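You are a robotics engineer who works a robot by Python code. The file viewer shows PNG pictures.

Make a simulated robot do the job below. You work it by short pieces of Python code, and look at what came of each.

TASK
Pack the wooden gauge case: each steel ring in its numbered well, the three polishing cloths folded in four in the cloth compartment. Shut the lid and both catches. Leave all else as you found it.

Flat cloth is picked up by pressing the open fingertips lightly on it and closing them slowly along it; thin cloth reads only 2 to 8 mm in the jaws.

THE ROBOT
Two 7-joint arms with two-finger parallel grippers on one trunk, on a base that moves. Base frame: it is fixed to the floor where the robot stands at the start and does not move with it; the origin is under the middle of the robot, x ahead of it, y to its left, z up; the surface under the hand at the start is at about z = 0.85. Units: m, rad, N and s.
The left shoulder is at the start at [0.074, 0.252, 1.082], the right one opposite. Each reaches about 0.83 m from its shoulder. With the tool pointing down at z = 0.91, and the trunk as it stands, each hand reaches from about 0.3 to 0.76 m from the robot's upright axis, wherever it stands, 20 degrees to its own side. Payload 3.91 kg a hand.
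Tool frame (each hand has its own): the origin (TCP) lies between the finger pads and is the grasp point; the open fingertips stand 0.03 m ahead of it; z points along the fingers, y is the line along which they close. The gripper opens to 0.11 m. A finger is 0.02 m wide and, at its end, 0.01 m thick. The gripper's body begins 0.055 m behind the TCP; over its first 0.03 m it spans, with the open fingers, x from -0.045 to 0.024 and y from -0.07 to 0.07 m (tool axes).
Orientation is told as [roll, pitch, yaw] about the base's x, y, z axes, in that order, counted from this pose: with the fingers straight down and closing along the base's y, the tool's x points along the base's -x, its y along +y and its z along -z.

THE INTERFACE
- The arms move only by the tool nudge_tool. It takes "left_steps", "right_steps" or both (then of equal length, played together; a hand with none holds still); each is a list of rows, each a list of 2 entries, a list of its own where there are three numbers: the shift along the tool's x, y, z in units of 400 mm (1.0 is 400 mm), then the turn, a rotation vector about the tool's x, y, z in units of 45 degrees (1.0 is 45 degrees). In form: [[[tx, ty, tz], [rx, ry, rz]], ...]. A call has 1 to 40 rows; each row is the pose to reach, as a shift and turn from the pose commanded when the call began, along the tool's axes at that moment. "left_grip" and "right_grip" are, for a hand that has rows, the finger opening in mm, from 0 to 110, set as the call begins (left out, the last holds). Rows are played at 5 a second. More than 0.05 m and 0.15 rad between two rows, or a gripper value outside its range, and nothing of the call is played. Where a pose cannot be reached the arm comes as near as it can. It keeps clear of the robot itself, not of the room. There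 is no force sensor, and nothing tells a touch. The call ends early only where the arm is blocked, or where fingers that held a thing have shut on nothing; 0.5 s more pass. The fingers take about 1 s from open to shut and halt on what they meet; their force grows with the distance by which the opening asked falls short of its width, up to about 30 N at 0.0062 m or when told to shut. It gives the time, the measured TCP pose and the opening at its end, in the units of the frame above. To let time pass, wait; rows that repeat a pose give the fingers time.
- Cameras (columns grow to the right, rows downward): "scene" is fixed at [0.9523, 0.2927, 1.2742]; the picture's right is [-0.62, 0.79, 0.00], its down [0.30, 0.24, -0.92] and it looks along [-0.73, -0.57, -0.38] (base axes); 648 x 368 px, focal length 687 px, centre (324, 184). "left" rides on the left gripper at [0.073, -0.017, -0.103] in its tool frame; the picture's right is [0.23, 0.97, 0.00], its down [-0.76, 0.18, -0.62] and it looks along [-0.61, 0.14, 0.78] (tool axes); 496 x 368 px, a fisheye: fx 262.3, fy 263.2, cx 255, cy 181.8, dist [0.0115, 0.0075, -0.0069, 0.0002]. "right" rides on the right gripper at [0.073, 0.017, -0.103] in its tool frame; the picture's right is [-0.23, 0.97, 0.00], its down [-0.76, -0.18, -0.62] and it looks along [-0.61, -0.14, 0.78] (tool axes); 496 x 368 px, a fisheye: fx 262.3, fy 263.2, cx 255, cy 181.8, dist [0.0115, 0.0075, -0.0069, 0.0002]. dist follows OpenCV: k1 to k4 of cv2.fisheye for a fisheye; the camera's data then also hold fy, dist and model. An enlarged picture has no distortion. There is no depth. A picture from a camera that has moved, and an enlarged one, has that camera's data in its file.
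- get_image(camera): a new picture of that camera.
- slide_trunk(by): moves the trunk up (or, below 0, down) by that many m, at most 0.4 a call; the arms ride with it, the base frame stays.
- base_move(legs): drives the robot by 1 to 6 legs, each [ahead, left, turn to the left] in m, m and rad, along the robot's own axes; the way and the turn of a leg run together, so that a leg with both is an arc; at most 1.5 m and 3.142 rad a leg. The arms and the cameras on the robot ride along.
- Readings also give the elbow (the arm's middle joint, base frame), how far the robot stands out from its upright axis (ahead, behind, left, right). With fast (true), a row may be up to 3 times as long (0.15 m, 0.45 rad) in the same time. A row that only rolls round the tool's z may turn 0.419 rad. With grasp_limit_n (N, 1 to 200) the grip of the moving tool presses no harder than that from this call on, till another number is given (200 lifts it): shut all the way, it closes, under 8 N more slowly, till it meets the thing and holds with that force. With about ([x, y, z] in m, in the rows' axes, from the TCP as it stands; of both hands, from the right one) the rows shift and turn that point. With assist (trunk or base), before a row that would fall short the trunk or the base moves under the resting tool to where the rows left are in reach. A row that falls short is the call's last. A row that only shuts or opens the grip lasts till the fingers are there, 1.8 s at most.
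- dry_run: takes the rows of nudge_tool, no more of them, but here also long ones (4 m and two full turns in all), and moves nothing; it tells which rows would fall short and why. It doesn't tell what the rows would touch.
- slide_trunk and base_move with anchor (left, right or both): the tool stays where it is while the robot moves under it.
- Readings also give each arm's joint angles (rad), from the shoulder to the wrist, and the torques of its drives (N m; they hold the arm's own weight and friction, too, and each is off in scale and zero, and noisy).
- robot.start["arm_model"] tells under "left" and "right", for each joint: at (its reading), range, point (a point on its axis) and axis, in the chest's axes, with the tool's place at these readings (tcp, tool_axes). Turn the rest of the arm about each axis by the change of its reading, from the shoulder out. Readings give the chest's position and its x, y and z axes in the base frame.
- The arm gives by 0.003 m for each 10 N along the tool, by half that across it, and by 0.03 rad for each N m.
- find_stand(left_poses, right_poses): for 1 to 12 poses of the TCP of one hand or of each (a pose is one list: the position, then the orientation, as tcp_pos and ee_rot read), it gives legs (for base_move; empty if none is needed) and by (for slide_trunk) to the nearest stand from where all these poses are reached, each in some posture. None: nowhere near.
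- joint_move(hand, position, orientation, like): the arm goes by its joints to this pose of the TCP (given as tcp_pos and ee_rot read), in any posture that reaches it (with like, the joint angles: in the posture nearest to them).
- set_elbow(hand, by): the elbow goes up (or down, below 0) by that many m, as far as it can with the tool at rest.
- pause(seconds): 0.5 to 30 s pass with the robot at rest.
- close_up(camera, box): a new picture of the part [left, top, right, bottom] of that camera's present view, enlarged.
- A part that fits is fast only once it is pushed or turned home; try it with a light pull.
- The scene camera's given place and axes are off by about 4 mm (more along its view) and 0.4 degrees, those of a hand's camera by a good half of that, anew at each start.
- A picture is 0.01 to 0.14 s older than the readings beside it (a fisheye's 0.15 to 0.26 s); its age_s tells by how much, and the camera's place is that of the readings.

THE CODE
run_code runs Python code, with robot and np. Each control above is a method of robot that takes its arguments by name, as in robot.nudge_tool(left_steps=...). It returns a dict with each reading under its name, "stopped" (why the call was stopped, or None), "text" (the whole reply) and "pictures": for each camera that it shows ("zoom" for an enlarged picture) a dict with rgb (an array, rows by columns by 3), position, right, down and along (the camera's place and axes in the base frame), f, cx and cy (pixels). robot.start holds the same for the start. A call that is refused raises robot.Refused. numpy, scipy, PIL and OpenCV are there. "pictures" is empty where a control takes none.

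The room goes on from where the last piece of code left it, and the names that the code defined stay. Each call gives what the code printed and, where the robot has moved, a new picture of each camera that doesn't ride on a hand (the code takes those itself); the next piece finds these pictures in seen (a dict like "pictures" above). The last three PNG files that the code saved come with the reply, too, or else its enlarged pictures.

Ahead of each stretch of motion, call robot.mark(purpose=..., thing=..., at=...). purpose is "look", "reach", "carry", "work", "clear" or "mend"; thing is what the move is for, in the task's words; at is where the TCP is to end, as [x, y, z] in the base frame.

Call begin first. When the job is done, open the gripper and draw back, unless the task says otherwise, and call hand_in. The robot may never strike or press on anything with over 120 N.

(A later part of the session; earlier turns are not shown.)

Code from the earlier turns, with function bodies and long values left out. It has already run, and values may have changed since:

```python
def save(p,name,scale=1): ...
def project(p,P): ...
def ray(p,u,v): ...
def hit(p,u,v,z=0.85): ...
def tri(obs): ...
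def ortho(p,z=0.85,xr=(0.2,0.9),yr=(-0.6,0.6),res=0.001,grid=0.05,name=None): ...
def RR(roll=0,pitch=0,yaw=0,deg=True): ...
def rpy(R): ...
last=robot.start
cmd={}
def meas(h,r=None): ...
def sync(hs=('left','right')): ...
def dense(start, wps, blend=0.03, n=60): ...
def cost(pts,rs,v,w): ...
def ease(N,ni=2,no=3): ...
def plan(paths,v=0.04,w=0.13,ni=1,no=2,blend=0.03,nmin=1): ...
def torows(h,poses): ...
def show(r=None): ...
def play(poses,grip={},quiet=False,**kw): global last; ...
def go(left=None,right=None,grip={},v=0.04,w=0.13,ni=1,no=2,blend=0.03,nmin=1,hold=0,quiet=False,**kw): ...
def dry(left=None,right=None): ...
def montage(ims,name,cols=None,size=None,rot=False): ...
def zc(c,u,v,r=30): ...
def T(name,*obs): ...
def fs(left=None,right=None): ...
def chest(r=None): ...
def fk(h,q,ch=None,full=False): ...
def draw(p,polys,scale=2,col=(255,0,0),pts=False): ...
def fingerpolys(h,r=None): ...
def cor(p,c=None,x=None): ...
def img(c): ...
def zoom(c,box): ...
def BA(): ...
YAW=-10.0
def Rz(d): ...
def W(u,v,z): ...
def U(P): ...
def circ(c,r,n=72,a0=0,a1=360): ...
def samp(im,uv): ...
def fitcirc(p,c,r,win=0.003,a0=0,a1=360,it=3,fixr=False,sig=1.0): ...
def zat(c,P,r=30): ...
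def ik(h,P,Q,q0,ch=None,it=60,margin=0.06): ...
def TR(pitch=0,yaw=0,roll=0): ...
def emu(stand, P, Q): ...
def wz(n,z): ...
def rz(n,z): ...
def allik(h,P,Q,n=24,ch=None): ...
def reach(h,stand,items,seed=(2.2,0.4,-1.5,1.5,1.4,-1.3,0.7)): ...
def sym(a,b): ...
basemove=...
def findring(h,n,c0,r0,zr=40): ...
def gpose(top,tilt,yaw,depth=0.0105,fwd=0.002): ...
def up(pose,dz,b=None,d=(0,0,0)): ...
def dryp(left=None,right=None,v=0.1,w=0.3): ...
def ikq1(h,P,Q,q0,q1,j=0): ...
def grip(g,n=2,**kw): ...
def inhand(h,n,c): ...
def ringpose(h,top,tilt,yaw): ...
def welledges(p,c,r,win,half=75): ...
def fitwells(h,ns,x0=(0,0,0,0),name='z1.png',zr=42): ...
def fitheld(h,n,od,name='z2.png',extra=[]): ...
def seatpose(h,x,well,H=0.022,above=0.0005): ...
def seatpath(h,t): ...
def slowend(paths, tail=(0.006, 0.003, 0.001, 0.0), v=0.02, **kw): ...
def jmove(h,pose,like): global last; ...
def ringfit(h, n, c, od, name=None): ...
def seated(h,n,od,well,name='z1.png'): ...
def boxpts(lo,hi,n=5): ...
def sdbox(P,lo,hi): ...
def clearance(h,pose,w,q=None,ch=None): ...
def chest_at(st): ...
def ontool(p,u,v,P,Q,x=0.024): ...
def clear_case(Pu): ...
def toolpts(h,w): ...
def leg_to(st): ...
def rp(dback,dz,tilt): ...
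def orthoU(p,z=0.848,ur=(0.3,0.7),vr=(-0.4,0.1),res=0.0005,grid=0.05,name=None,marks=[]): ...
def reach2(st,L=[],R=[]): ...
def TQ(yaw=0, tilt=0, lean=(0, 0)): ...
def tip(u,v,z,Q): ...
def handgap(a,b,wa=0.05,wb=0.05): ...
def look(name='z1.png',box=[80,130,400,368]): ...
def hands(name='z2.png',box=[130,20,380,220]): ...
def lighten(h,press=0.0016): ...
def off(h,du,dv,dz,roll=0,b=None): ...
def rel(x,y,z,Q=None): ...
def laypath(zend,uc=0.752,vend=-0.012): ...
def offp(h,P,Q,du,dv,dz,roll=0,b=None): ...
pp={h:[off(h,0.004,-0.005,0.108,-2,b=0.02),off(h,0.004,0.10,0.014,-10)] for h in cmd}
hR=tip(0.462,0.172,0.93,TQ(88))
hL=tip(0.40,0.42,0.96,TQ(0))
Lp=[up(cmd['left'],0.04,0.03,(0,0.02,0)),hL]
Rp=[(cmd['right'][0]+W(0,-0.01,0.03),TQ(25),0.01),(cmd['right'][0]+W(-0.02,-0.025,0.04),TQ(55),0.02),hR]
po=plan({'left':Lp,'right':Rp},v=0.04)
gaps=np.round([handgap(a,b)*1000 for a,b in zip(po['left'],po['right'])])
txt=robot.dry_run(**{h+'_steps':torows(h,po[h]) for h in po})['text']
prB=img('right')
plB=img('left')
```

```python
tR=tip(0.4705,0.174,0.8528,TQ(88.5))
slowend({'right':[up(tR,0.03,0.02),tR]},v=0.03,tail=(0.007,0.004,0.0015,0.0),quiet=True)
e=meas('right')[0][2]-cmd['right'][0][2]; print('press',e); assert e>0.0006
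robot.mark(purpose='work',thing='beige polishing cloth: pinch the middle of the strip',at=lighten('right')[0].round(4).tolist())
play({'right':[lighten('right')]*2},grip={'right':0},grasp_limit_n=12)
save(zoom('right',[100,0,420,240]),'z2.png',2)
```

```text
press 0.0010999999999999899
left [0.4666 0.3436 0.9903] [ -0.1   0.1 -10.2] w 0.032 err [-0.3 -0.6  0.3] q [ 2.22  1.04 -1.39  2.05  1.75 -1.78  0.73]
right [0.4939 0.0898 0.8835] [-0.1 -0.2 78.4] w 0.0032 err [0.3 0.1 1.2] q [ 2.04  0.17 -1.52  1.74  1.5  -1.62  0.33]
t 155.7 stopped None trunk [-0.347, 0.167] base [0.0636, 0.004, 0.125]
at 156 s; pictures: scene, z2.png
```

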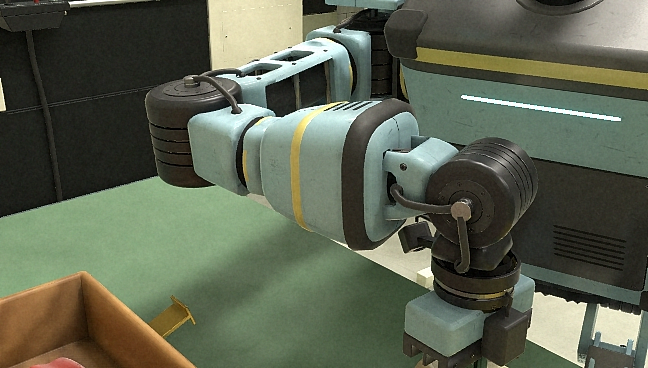

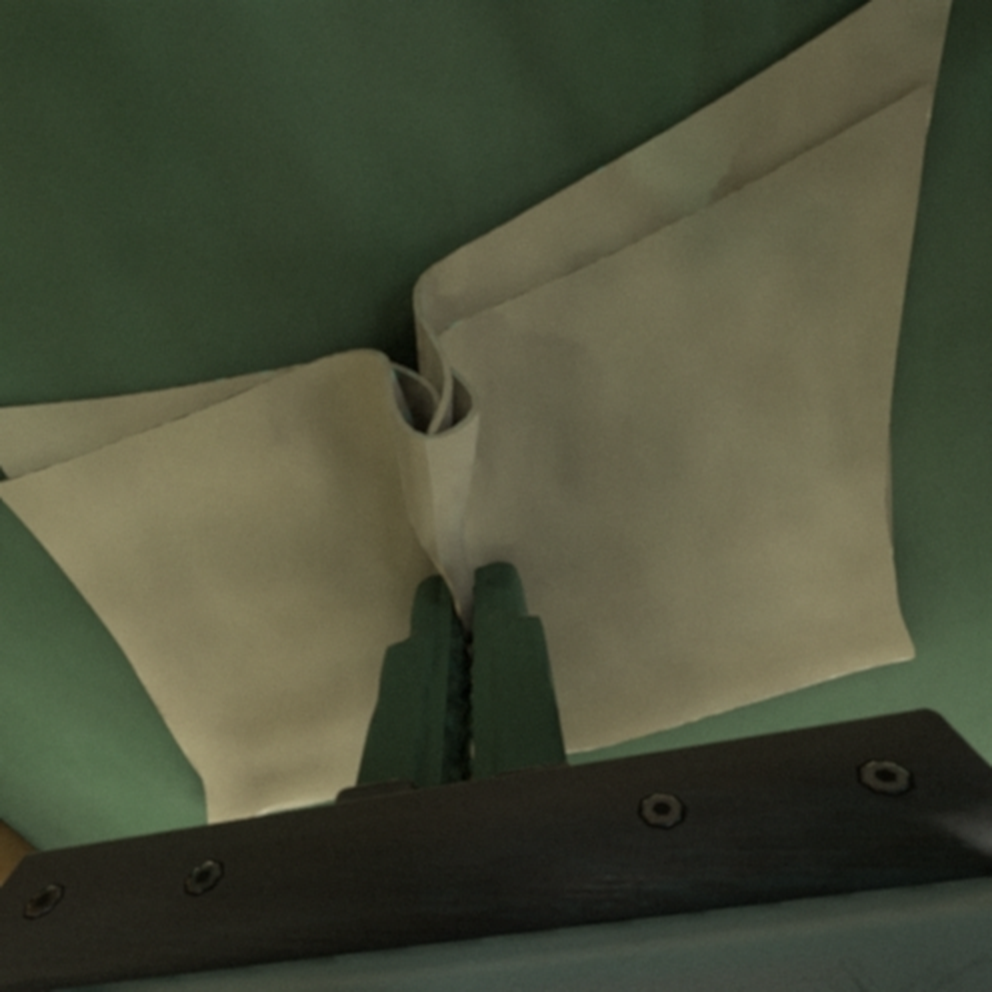

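```python
Rp=[up(cmd['right'],0.14,0.035),tip(0.49,-0.12,0.995,TQ(60))+(0.08,),tip(0.62,-0.26,0.995,TQ(25))+(0.06,),tip(0.762,-0.25,0.994,TQ(0))]
txt=dryp(right=Rp,v=0.04); print(txt); assert 'every row' in txt
robot.mark(purpose='work',thing='beige polishing cloth: fold in four',at=Rp[0][0].round(4).tolist())
go(right=[up(cmd['right'],0.14)],v=0.02,ni=3,no=2,grip={'right':0},grasp_limit_n=200)
look(box=[300,130,648,368]); save(zoom('right',[100,0,420,240]),'z2.png',2)
```

```text
every row is in reach
left [0.467  0.3438 0.9898] [ -0.1   0.1 -10.2] w 0.032 err [ 0.1 -0.4 -0.2] q [ 2.22  1.04 -1.39  2.05  1.75 -1.78  0.72]
right [0.4937 0.0895 1.0222] [ 0.   0.1 78.5] w 0.0032 err [ 0.1 -0.2 -0.1] q [ 2.3   0.15 -1.4   1.66  1.78 -1.75  0.31]
t 158.1 stopped None trunk [-0.347, 0.167] base [0.0636, 0.004, 0.125]
at 159 s; pictures: scene, z1.png, z2.png
```

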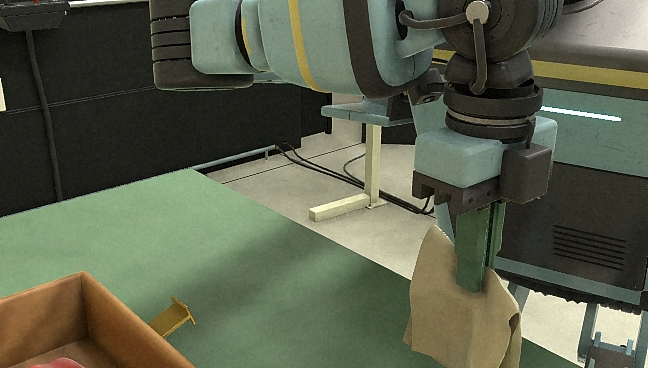

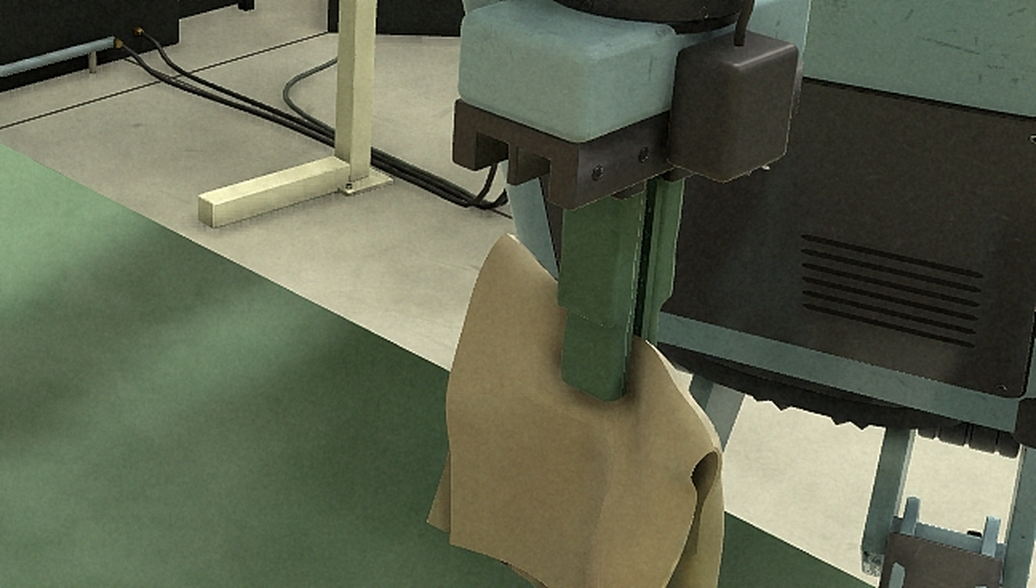

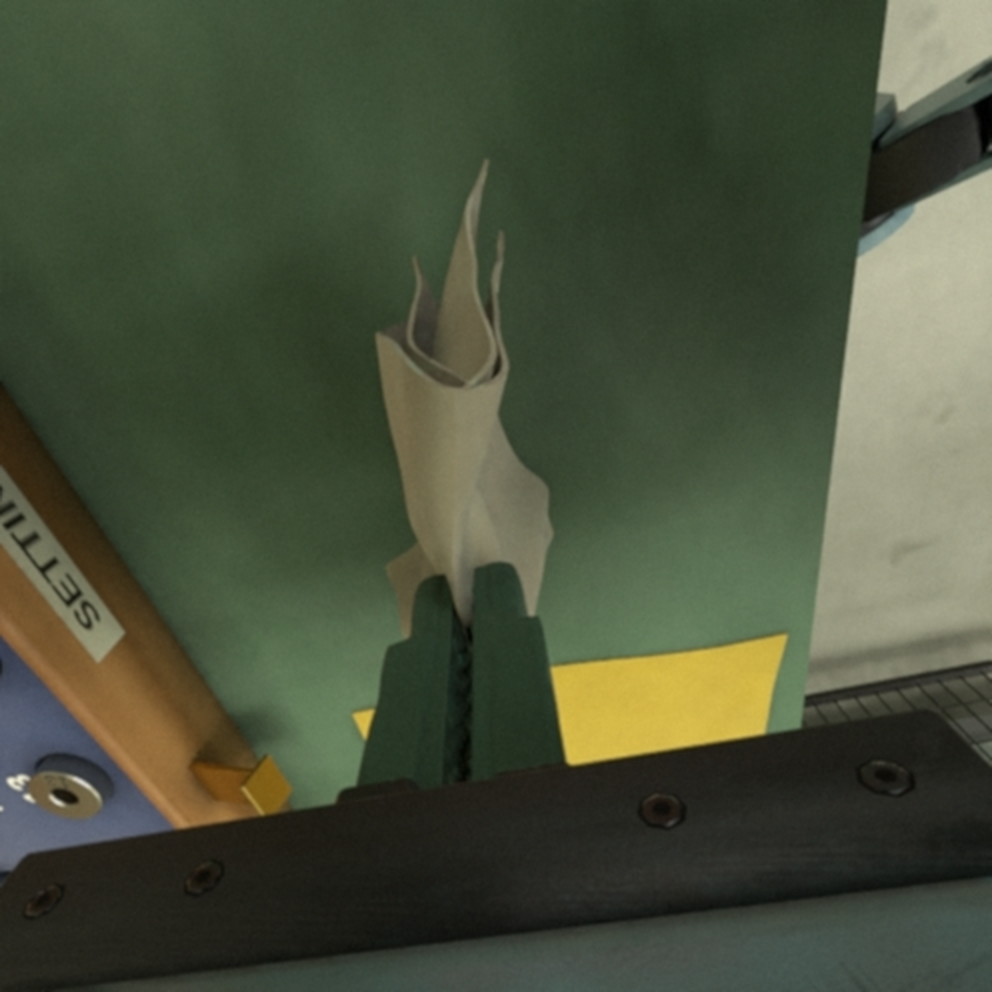

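```python
zr=zoom('right',[100,0,420,240]); zs=zoom('scene',[300,130,648,368]); P,Q=meas('right'); tp=U(P+0.03*Q[:,2])
for nm,a_,b_ in (('far inner',(414,257),(427,521)),):
    X,e=tri([(zr,a_[0]/2,a_[1]/2),(zs,b_[0]/1.6,b_[1]/1.6)]); print(nm,U(X)-tp,e)
print('near inner',U(hit(zr,487/2,160/2,tp[2]-0.10))-tp,'near outer',U(hit(zr,500/2,232/2,tp[2]-0.09))-tp)
robot.mark(purpose='carry',thing='beige polishing cloth to the cloth compartment',at=tip(0.768,-0.012,0.893,TQ(0,0,(0,-15)))[0].round(4).tolist())
Rp=[tip(0.49,-0.12,0.997,TQ(60))+(0.08,),tip(0.62,-0.26,0.997,TQ(25))+(0.06,),tip(0.768,-0.25,0.996,TQ(0))]
go(right=Rp,v=0.035,ni=2,no=3)
save(img('right'),'r.png',2)
```

```text
far inner [ 3.95480232e-05 -7.00847563e-02 -1.01645966e-01] [array([-0.1, -0.1]), array([0.1, 0. ])]
near inner [-0.02770257 -0.08583987 -0.1       ] near outer [-0.02734166 -0.06912769 -0.09      ]
left [0.467  0.3437 0.99  ] [ -0.1   0.1 -10.2] w 0.032 err [ 0.1 -0.5  0. ] q [ 2.22  1.04 -1.39  2.05  1.75 -1.79  0.73]
right [ 0.713  -0.3804  1.0255] [ -0.2   0.1 -10. ] w 0.0032 err [ 0.1 -0.8 -0.5] q [ 2.26  0.9  -1.39  1.09  1.52 -1.88  0.5 ]
t 163.6 stopped None trunk [-0.347, 0.167] base [0.0636, 0.004, 0.125]
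at 164 s; pictures: scene, r.png
```

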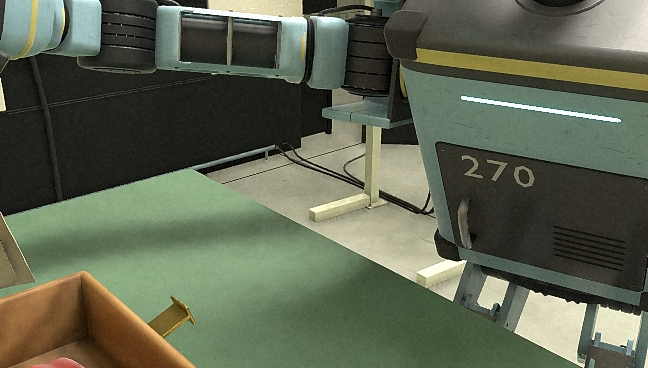

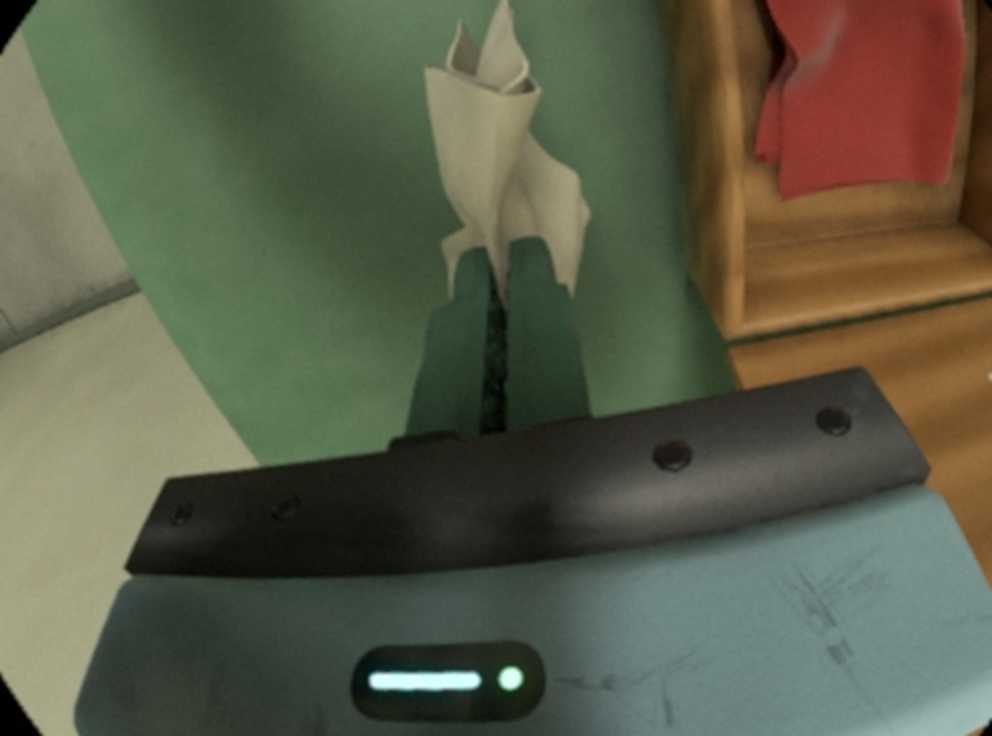

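```python
def laypath2(zend,zmid,uc,vend=-0.012):
    return [tip(uc,-0.152,0.983,TQ(0,0,(0,-6)))+(0.03,),tip(uc,-0.11,zmid+0.015,TQ(0,0,(0,-12)))+(0.03,),tip(uc,-0.06,zmid,TQ(0,0,(0,-15)))+(0.025,),tip(uc,vend,zend,TQ(0,0,(0,-15)))]
Rp=laypath2(0.892,0.934,0.772); txt=dryp(right=Rp,v=0.02); print(txt); assert 'every row' in txt
go(right=Rp,v=0.016,ni=1,no=2)
save(img('right'),'r.png',2)
```

```text
every row is in reach
left [0.4671 0.3439 0.99  ] [ -0.1   0.1 -10.2] w 0.032 err [ 0.2 -0.3  0. ] q [ 2.22  1.04 -1.4   2.05  1.75 -1.78  0.72]
right [ 0.7594 -0.1383  0.9205] [-15.   -0.2 -10. ] w 0.0032 err [-0.1 -0.1 -0.5] q [ 2.14  0.26 -1.56  0.78  1.39 -1.79  0.79]
t 168.8 stopped None trunk [-0.347, 0.167] base [0.0636, 0.004, 0.125]
at 169 s; pictures: scene, r.png
```

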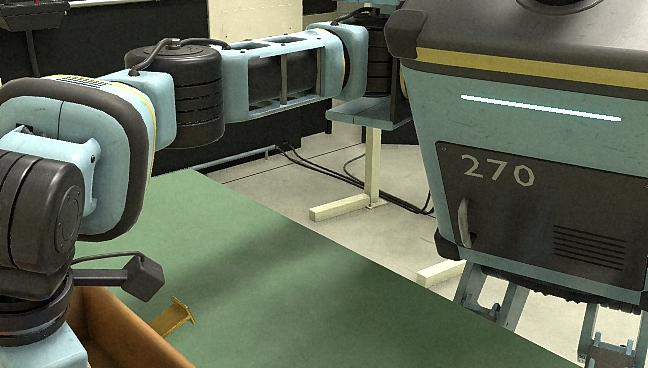

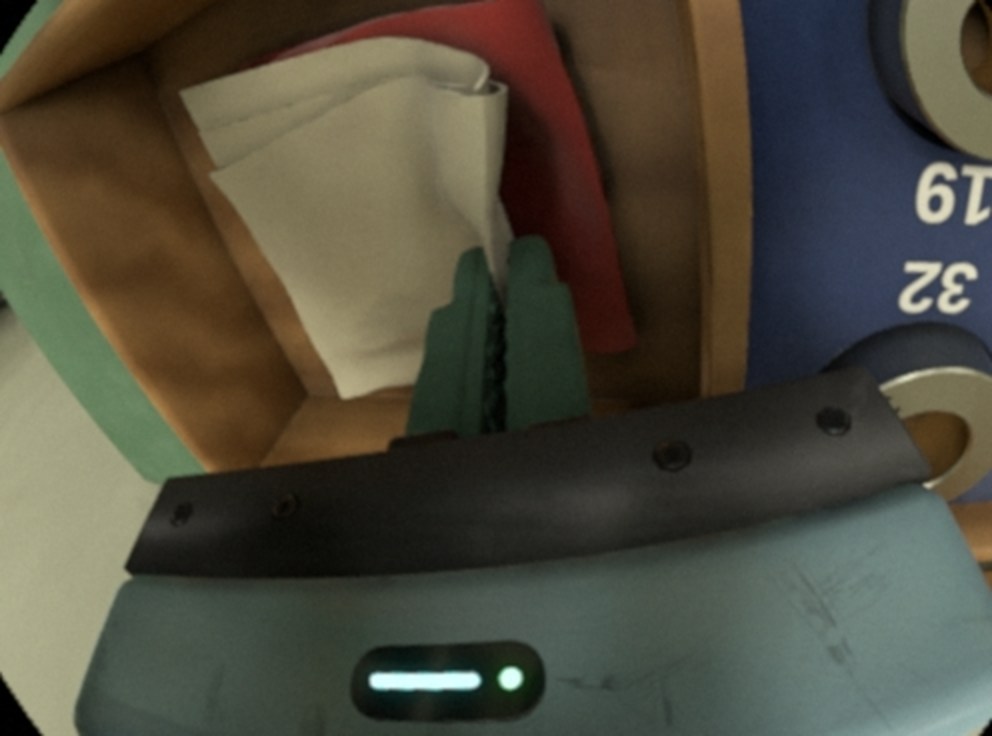

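```python
tw=tip(0.735,-0.02,0.99,TQ(0))
robot.mark(purpose='clear',thing='beige polishing cloth',at=tw[0].round(4).tolist())
po=plan({'right':[up(cmd['right'],0.065,0.03),tw]},v=0.025,ni=2,no=2); po['right']=[cmd['right']]*2+po['right']
play(po,grip={'right':26})
zD2=zoom('right',[90,0,380,200]); save(zD2,'z1.png',2)
orthoU(zD2,z=0.876,ur=(0.65,0.88),vr=(-0.18,0.07),res=0.0003,grid=0.02,name='z2.png')
```

```text
left [0.4671 0.3439 0.9901] [ -0.1   0.1 -10.2] w 0.032 err [ 0.2 -0.3  0.1] q [ 2.23  1.04 -1.4   2.05  1.76 -1.78  0.73]
right [ 0.7205 -0.1471  1.0198] [  0.1  -0.2 -10. ] w 0.026 err [ 0.1  0.2 -0.2] q [ 2.25  0.51 -1.39  1.14  1.57 -1.84  0.94]
t 171.6 stopped None trunk [-0.347, 0.167] base [0.0636, 0.004, 0.125]
at 172 s; pictures: scene, z1.png, z2.png
```

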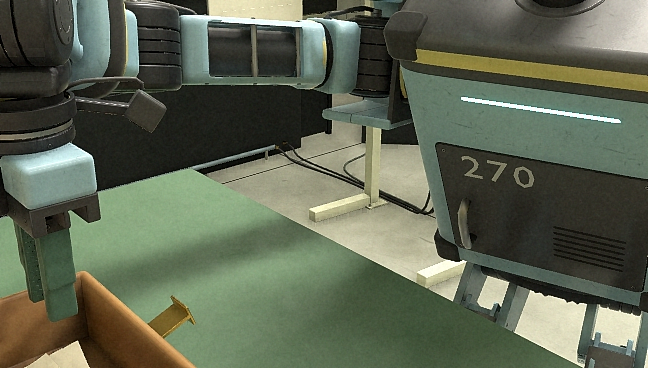

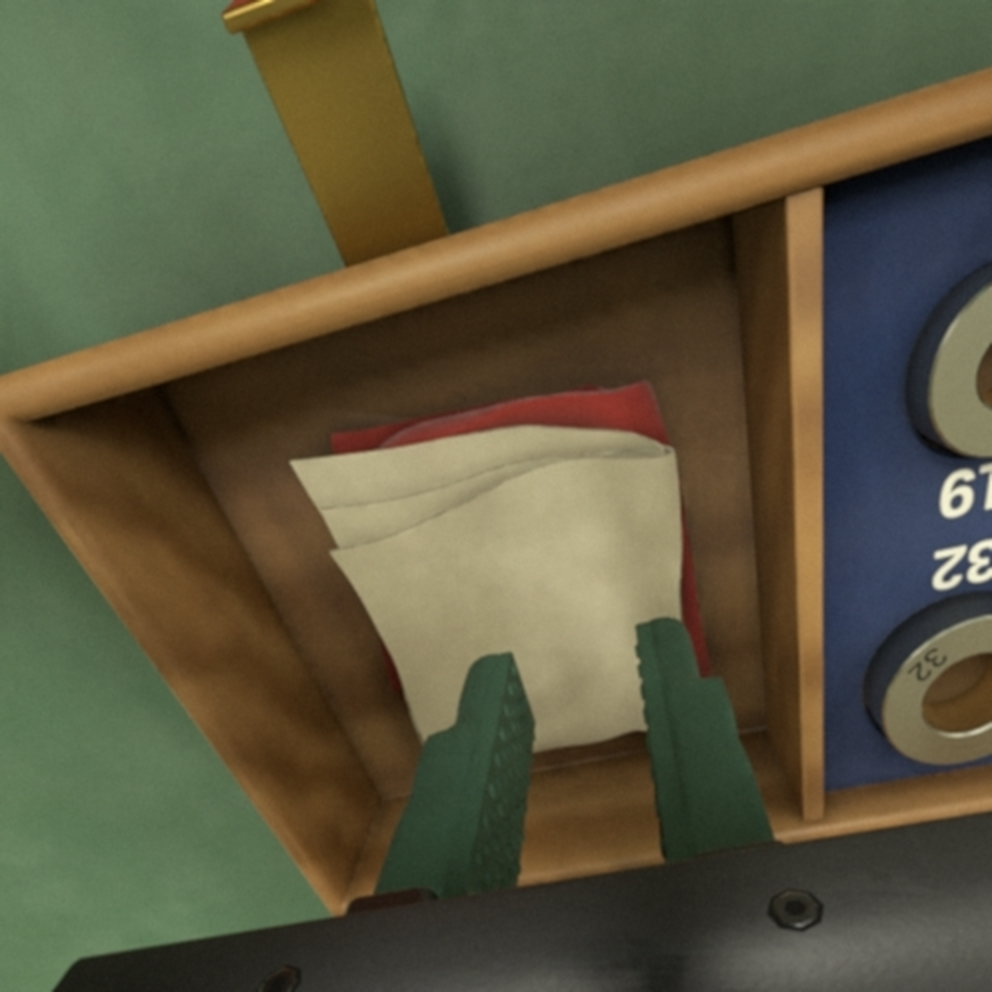

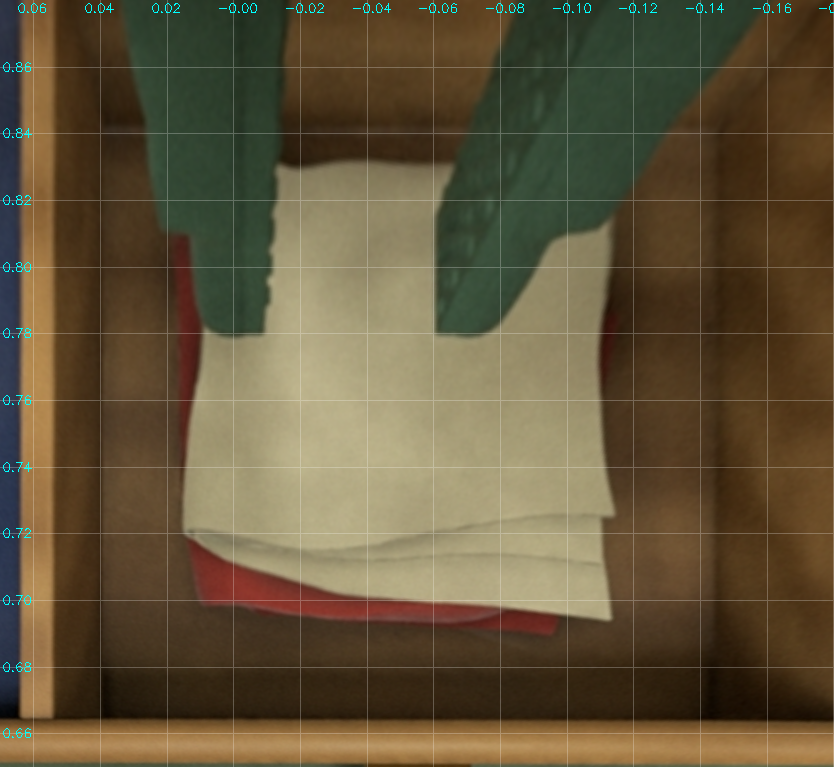

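```python
st4=(0.064,0.325,17)
hL=emu(st4,*tip(0.362,0.425,0.955,TQ(0))); hR=emu(st4,*tip(0.565,0.41,0.96,TQ(0)))
Lp=[hL]; Rp=[tip(0.62,0.07,0.985,TQ(0))+(0.04,),hR]
po=plan({'left':Lp,'right':Rp},v=0.04); gaps=np.round([handgap(a,b)*1000 for a,b in zip(po['left'],po['right'])]); print(gaps)
txt=robot.dry_run(**{h+'_steps':torows(h,po[h]) for h in po})['text']; print(txt); assert 'every row' in txt and gaps.min()>30
robot.mark(purpose='reach',thing='yellow polishing cloth',at=tip(0.367,0.42,0.849,TQ(0))[0].round(4).tolist())
play(po,grip={'left':50,'right':50},quiet=True)
basemove(leg_to(st4))
for h in cmd: cmd[h]=meas(h)
bx,by,bh=last['robot x, y, heading']; print('stand',U([bx,by,0]),np.degrees(bh)-YAW)
plA=img('left'); prA=img('right')
montage([orthoU(plA,z=0.8475,ur=(0.3,0.64),vr=(0.24,0.6),res=0.0005,grid=0.02),orthoU(prA,z=0.851,ur=(0.3,0.64),vr=(0.24,0.6),res=0.0005,grid=0.02)],'z2.png')
```

```text
[383. 332. 282. 233. 187. 142. 104.  73.  64.  60.]
every row is in reach
left [0.4273 0.3602 0.9846] [-0.1  0.  -9.7] w 0.0496 err [ 1.7 -5.9 -0.4] q [ 2.31  0.24 -1.43  2.16  1.84 -1.62  1.64]
right [0.6248 0.3107 0.9897] [  0.   0. -10.] w 0.05 err [ 1.4 -7.1 -0.3] q [ 2.22  0.39 -1.43  1.66  1.69 -1.75  1.59]
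t 177.0 stopped None trunk [-0.345, 0.169] base [0.1152, 0.3166, 0.131]
stand [0.05847284 0.3317944  0.        ] 17.505747116213783
at 177 s; pictures: scene, z2.png
```

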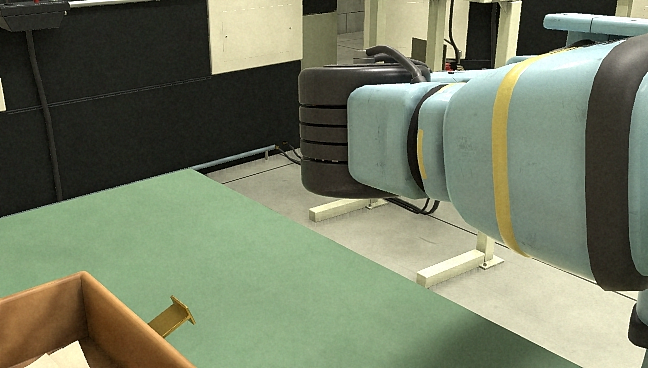

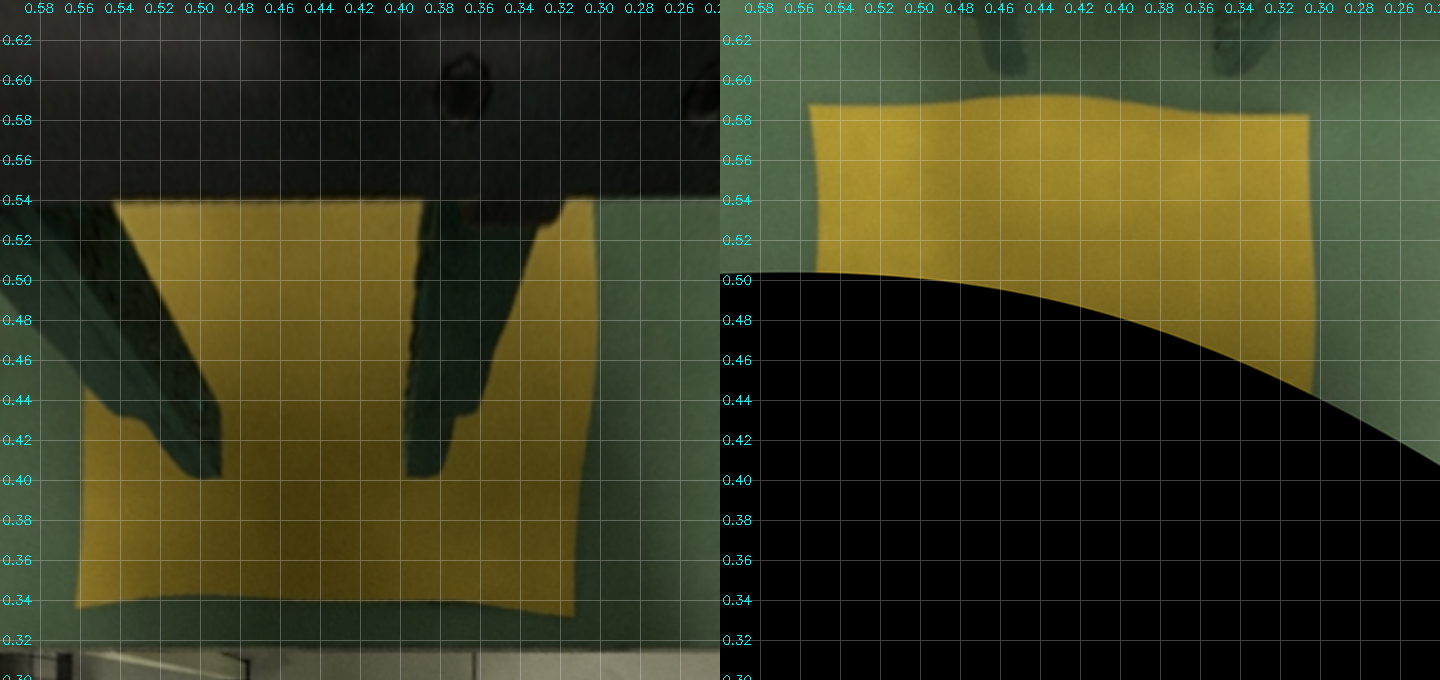

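```python
tL=tip(0.367,0.430,0.8480,TQ(-1.5)); tR=tip(0.559,0.427,0.8514,TQ(-1.5))
full={h:[t,offp(h,*t,0,0,0.05),offp(h,*t,0,-0.03,0.125),offp(h,*t,0.004,0.10,0.014,-10)] for h,t in (('left',tL),('right',tR))}
txt=dryp(full['left'],full['right'],v=0.03); print(txt); assert 'every row' in txt
slowend({'left':[up(tL,0.04,0.03),tL],'right':[up(tR,0.04,0.03),tR]},v=0.03,tail=(0.007,0.004,0.0015,0.0))
E={h:meas(h)[0][2]-cmd[h][0][2] for h in cmd}; print(E); assert min(E.values())>0.0008
robot.mark(purpose='work',thing='yellow polishing cloth: pinch its centre line',at=lighten('left')[0].round(4).tolist())
play({h:[cmd[h] if E[h]<0.0022 else lighten(h)]*(2 if max(E.values())<0.0022 else 12) for h in cmd},grip={'left':0,'right':0},grasp_limit_n=14)
hands()
```

```text
every row is in reach
left [0.4357 0.3585 0.8796] [ -0.1  -0.1 -11.3] w 0.0496 err [-0.4 -1.2  1.6] q [ 2.13  0.24 -1.62  2.18  1.56 -1.52  1.61]
right [0.6246 0.3226 0.8833] [  0.1   0.  -11.3] w 0.0504 err [-0.1 -0.8  1.9] q [ 2.07  0.37 -1.54  1.68  1.53 -1.59  1.63]
t 179.0 stopped None trunk [-0.345, 0.169] base [0.1152, 0.3162, 0.131]
{'left': np.float64(0.0016000000000000458), 'right': np.float64(0.0018999999999999018)}
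left [0.4357 0.3584 0.8796] [ -0.3  -0.2 -11.3] w 0.0096 err [-0.4 -1.3  1.6] q [ 2.13  0.24 -1.62  2.18  1.55 -1.52  1.61]
right [0.6239 0.3229 0.8836] [  0.3  -0.2 -11.5] w 0.0024 err [-0.8 -0.5  2.2] q [ 2.06  0.37 -1.53  1.68  1.52 -1.59  1.64]
t 182.4 stopped None trunk [-0.345, 0.169] base [0.1152, 0.3162, 0.131]
at 182 s; pictures: scene, z2.png
```

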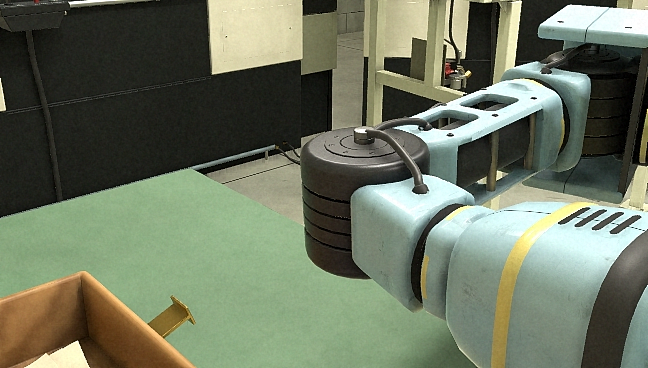

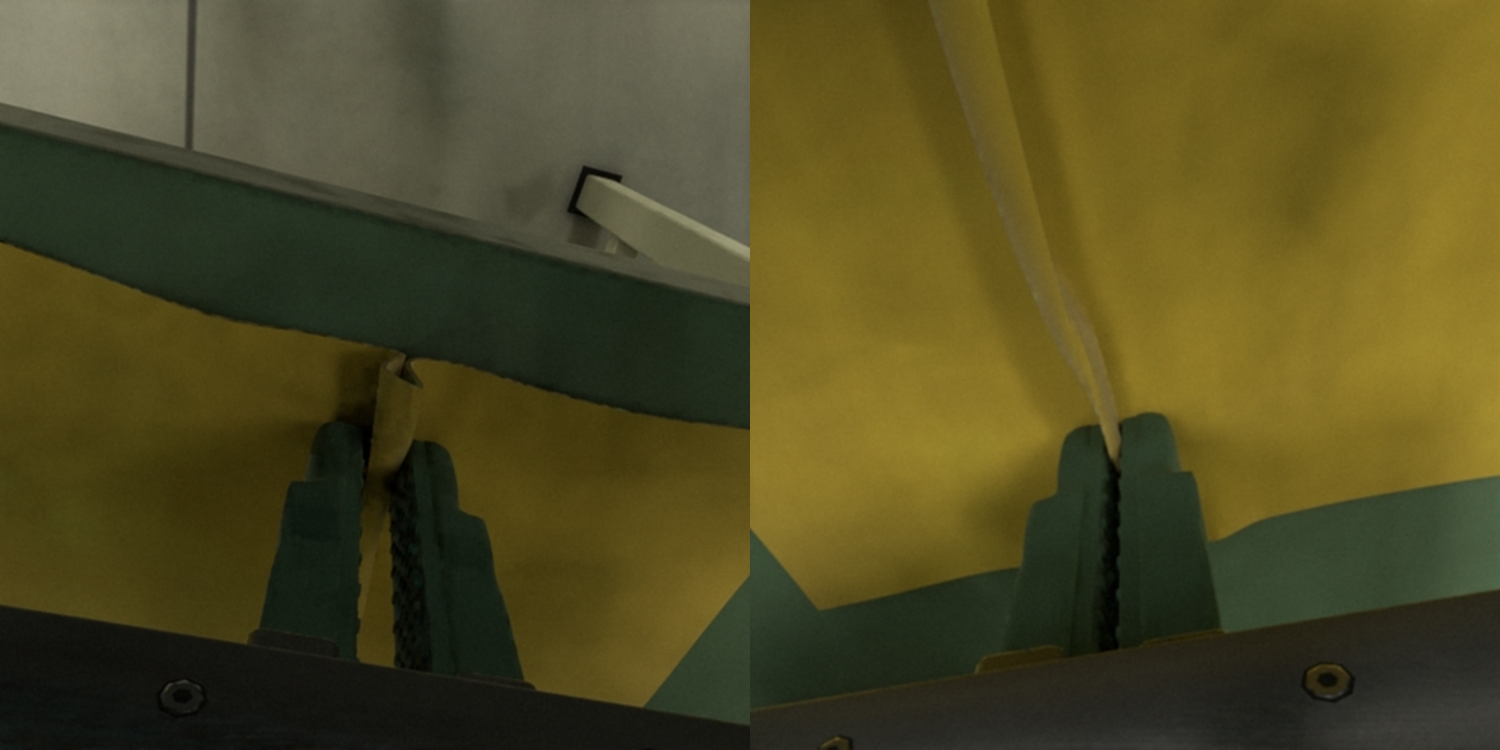

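```python
base={h:(cmd[h][0]+[0,0,0.0018],cmd[h][1]) for h in cmd}
pp={h:[off(h,0,0,0.06,b=0.04),off(h,0.004,-0.03,0.122)] for h in cmd}
po=plan(pp,v=0.02,ni=2,no=3)
for h in po: po[h]=[up(cmd[h],0.001)]*2+po[h]
robot.mark(purpose='work',thing='yellow polishing cloth: fold in half',at=off('left',0.004,0.10,0.015)[0].round(4).tolist())
play(po,grip={'left':0,'right':0},grasp_limit_n=200)
hands(box=[130,0,380,220])
```

```text
left [0.4351 0.3274 1.0029] [  0.   -0.2 -11.8] w 0.0028 err [ 0.3 -2.1  1.1] q [ 2.33  0.14 -1.4   2.04  1.86 -1.65  1.6 ]
right [0.6226 0.2924 1.0055] [ -0.1   0.3 -11.4] w 0.0024 err [-0.8 -0.8  0.3] q [ 2.24  0.43 -1.4   1.69  1.72 -1.78  1.61]
t 185.1 stopped None trunk [-0.345, 0.169] base [0.1152, 0.3162, 0.131]
at 186 s; pictures: scene, z2.png
```

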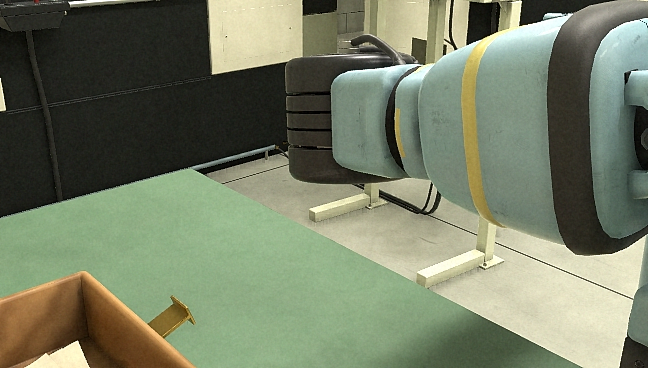

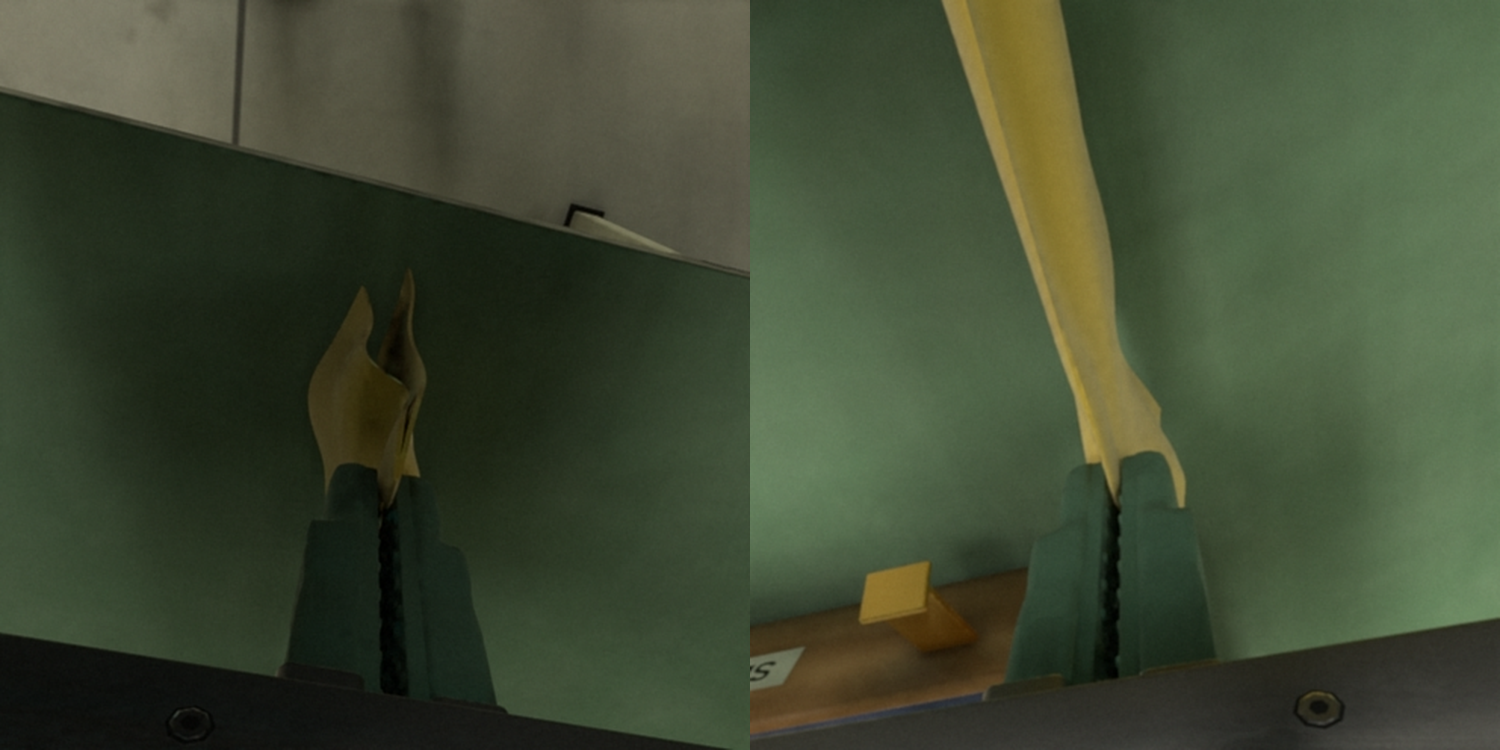

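```python
pp={h:[off(h,0.004,-0.005,0.108,-2,b=0.02),off(h,0.004,0.10,0.014,-10)] for h in cmd}
go(pp['left'],pp['right'],v=0.014,ni=1,no=2)
hands(box=[60,0,440,260])
```

```text
left [0.459  0.4617 0.8934] [ -9.8  -0.5 -11.6] w 0.0028 err [ 0.7 -1.   0.1] q [ 2.04  0.7  -1.5   2.3   1.59 -1.46  1.27]
right [0.6465 0.4253 0.8971] [ -9.7  -0.2 -11.4] w 0.0024 err [-0.4 -1.1  0.4] q [ 2.12 -0.07 -1.58  1.11  1.57 -1.74  1.51]
t 189.7 stopped None trunk [-0.345, 0.169] base [0.1152, 0.3162, 0.131]
at 190 s; pictures: scene, z2.png
```

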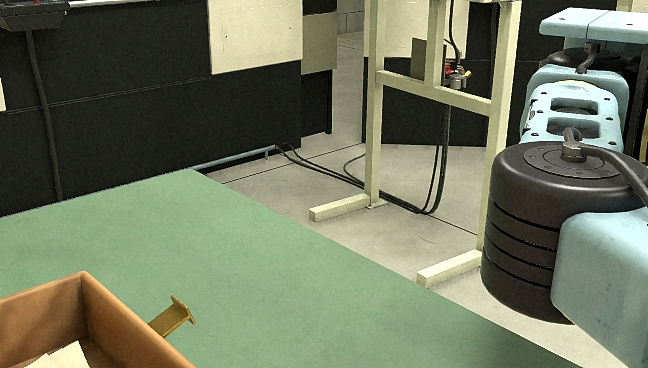

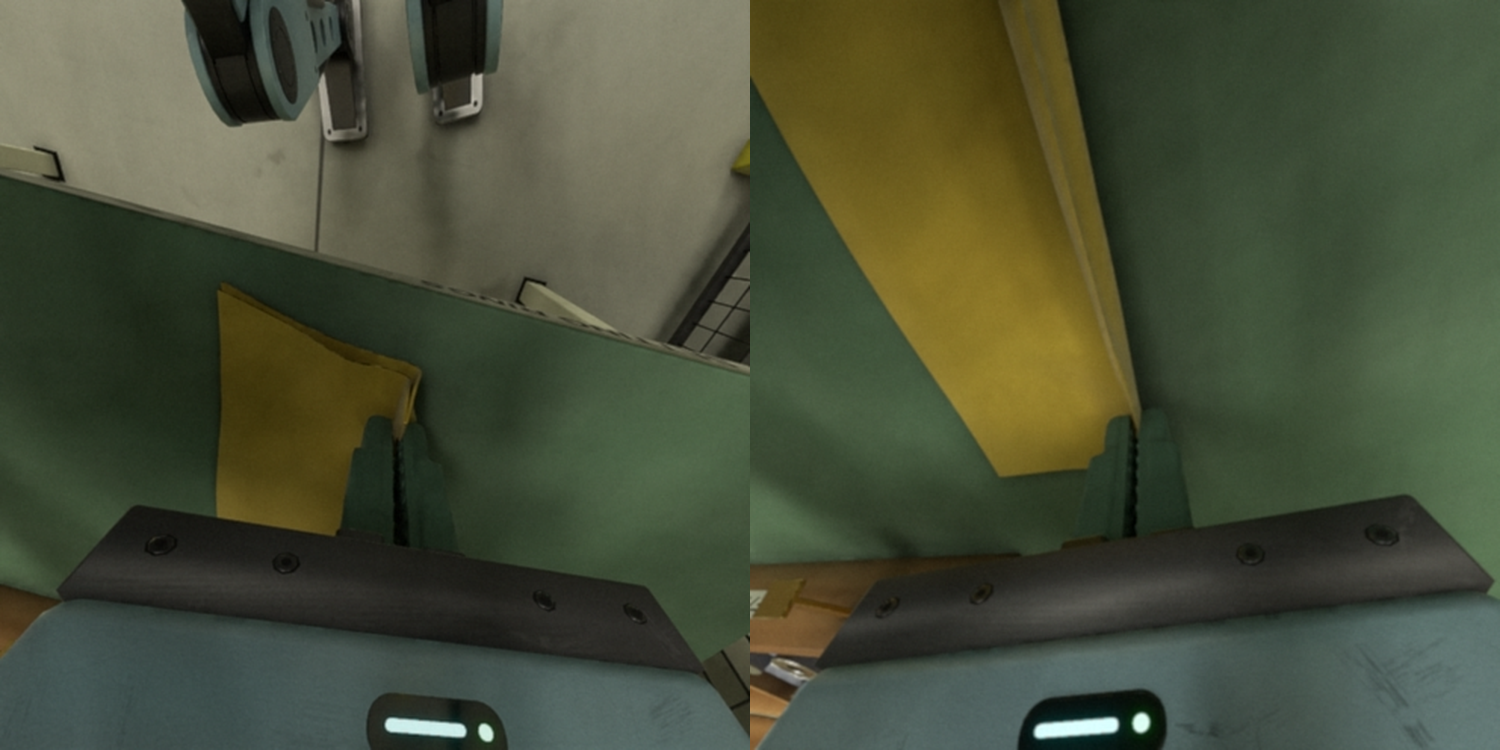

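```python
hR=tip(0.465,0.488,0.93,TQ(88)); hL=tip(0.41,0.72,0.97,TQ(0))
robot.mark(purpose='clear',thing='yellow polishing cloth',at=off('right',0.004,0.106,0.05,-5)[0].round(4).tolist())
play({h:[cmd[h],off(h,0.004,0.102,0.015,-10),off(h,0.004,0.106,0.024,-8),off(h,0.004,0.108,0.042,-5)] for h in cmd},grip={'left':32,'right':32},quiet=True)
Lp=[up(cmd['left'],0.04,0.03,(0,0.02,0)),hL]; Rp=[(cmd['right'][0]+W(0,-0.01,0.03),TQ(25),0.01),(cmd['right'][0]+W(-0.02,-0.025,0.04),TQ(55),0.02),hR]
po=plan({'left':Lp,'right':Rp},v=0.04); gaps=np.round([handgap(a,b)*1000 for a,b in zip(po['left'],po['right'])]); print(gaps)
txt=robot.dry_run(**{h+'_steps':torows(h,po[h]) for h in po})['text']; print(txt); assert 'every row' in txt and gaps.min()>30
robot.mark(purpose='reach',thing='yellow polishing cloth: middle of the strip',at=tip(0.465,0.488,0.853,TQ(88))[0].round(4).tolist())
play(po,grip={'right':56})
prB=img('right'); plB=img('left')
montage([orthoU(prB,z=0.854,ur=(0.3,0.64),vr=(0.36,0.61),res=0.0004,grid=0.02),orthoU(plB,z=0.850,ur=(0.3,0.64),vr=(0.36,0.61),res=0.0004,grid=0.02)],'z2.png')
```

```text
[ 50.  48.  47.  56.  67.  83.  85.  87.  91.  87.  98. 111. 119. 124.]
every row is in reach
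left [0.5294 0.6366 1.    ] [ -0.2   0.1 -10.1] w 0.032 err [ 0.6 -1.3  0. ] q [ 2.24  0.99 -1.39  2.02  1.77 -1.8   0.75]
right [0.5428 0.3988 0.9602] [-0.2 -0.1 78.2] w 0.0564 err [ 0.1 -1.   0.2] q [ 2.17  0.16 -1.43  1.73  1.65 -1.71  0.35]
t 194.6 stopped None trunk [-0.345, 0.169] base [0.1152, 0.3162, 0.131]
at 195 s; pictures: scene, z2.png
```

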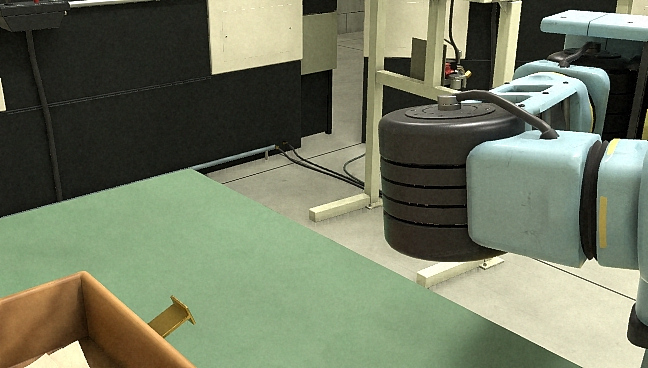

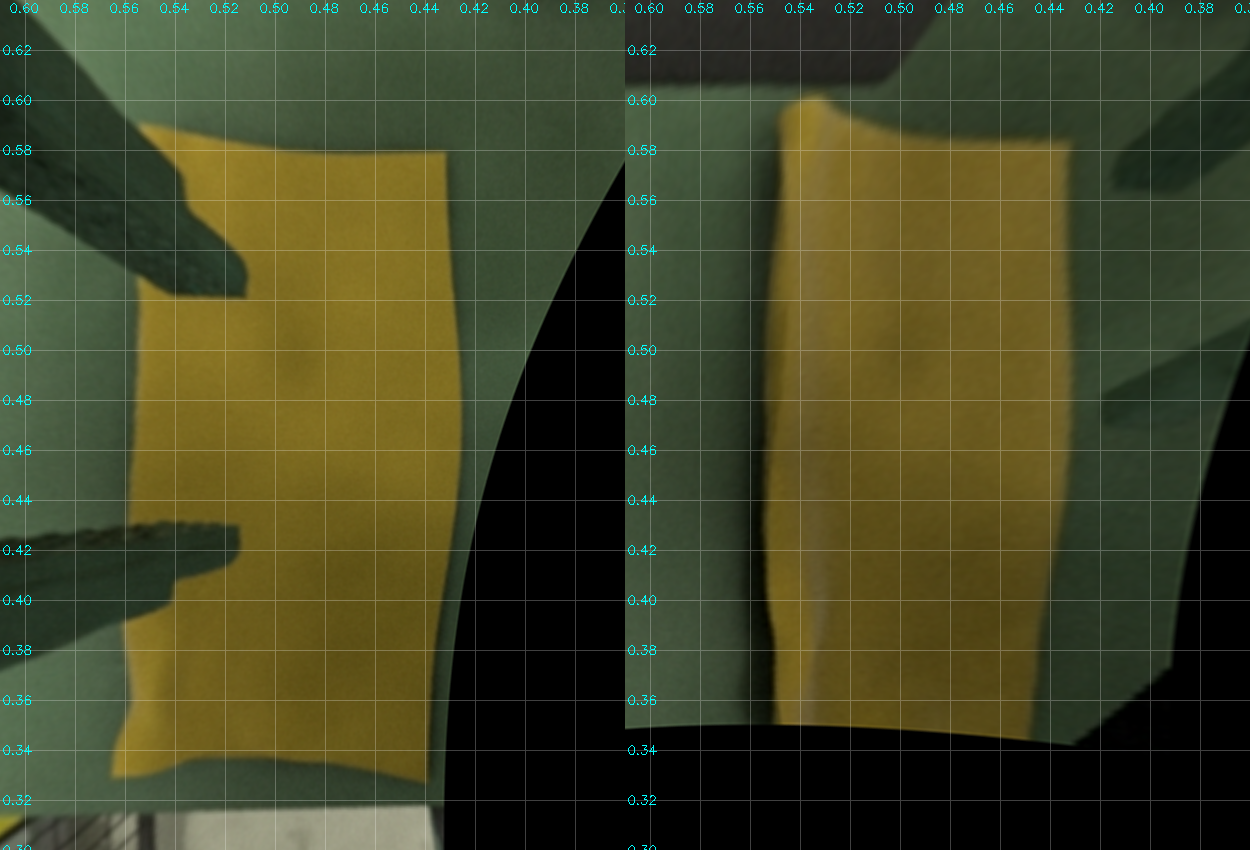

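```python
tR=tip(0.459,0.493,0.8525,TQ(88))
slowend({'right':[up(tR,0.03,0.02),tR]},v=0.03,tail=(0.007,0.004,0.0015,0.0),quiet=True)
e=meas('right')[0][2]-cmd['right'][0][2]; print('press',e); assert e>0.0006
robot.mark(purpose='work',thing='yellow polishing cloth: pinch the middle of the strip',at=cmd['right'][0].round(4).tolist())
play({'right':[cmd['right']]*2},grip={'right':0},grasp_limit_n=12)
save(zoom('right',[100,0,420,240]),'z1.png',1.5)
assert 0.002<last['right_gripper_width']<0.012
robot.mark(purpose='work',thing='yellow polishing cloth: fold in four',at=(cmd['right'][0]+[0,0,0.14]).round(4).tolist())
go(right=[up(cmd['right'],0.142)],v=0.02,ni=3,no=2,grip={'right':0},grasp_limit_n=200)
save(zoom('right',[100,0,420,240]),'z2.png',2)
```

```text
press 0.0010999999999999899
left [0.5291 0.6362 0.9999] [ -0.2   0.1 -10.1] w 0.032 err [ 0.3 -1.7 -0.1] q [ 2.24  0.99 -1.39  2.02  1.77 -1.8   0.76]
right [0.5379 0.4054 0.884 ] [ 0.   0.1 78.1] w 0.0032 err [ 0.3 -0.4  1.5] q [ 2.06  0.14 -1.53  1.74  1.52 -1.61  0.36]
t 200.2 stopped None trunk [-0.345, 0.169] base [0.1151, 0.3162, 0.131]
left [0.5293 0.6363 0.9995] [ -0.2   0.1 -10.1] w 0.032 err [ 0.5 -1.6 -0.5] q [ 2.24  0.99 -1.39  2.02  1.77 -1.8   0.76]
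right [0.5379 0.405  1.0241] [ 0.   0.2 78.1] w 0.0032 err [ 0.3 -0.8 -0.4] q [ 2.32  0.13 -1.4   1.66  1.8  -1.74  0.34]
t 202.7 stopped None trunk [-0.345, 0.169] base [0.1152, 0.3161, 0.131]
at 204 s; pictures: scene, z1.png, z2.png
```

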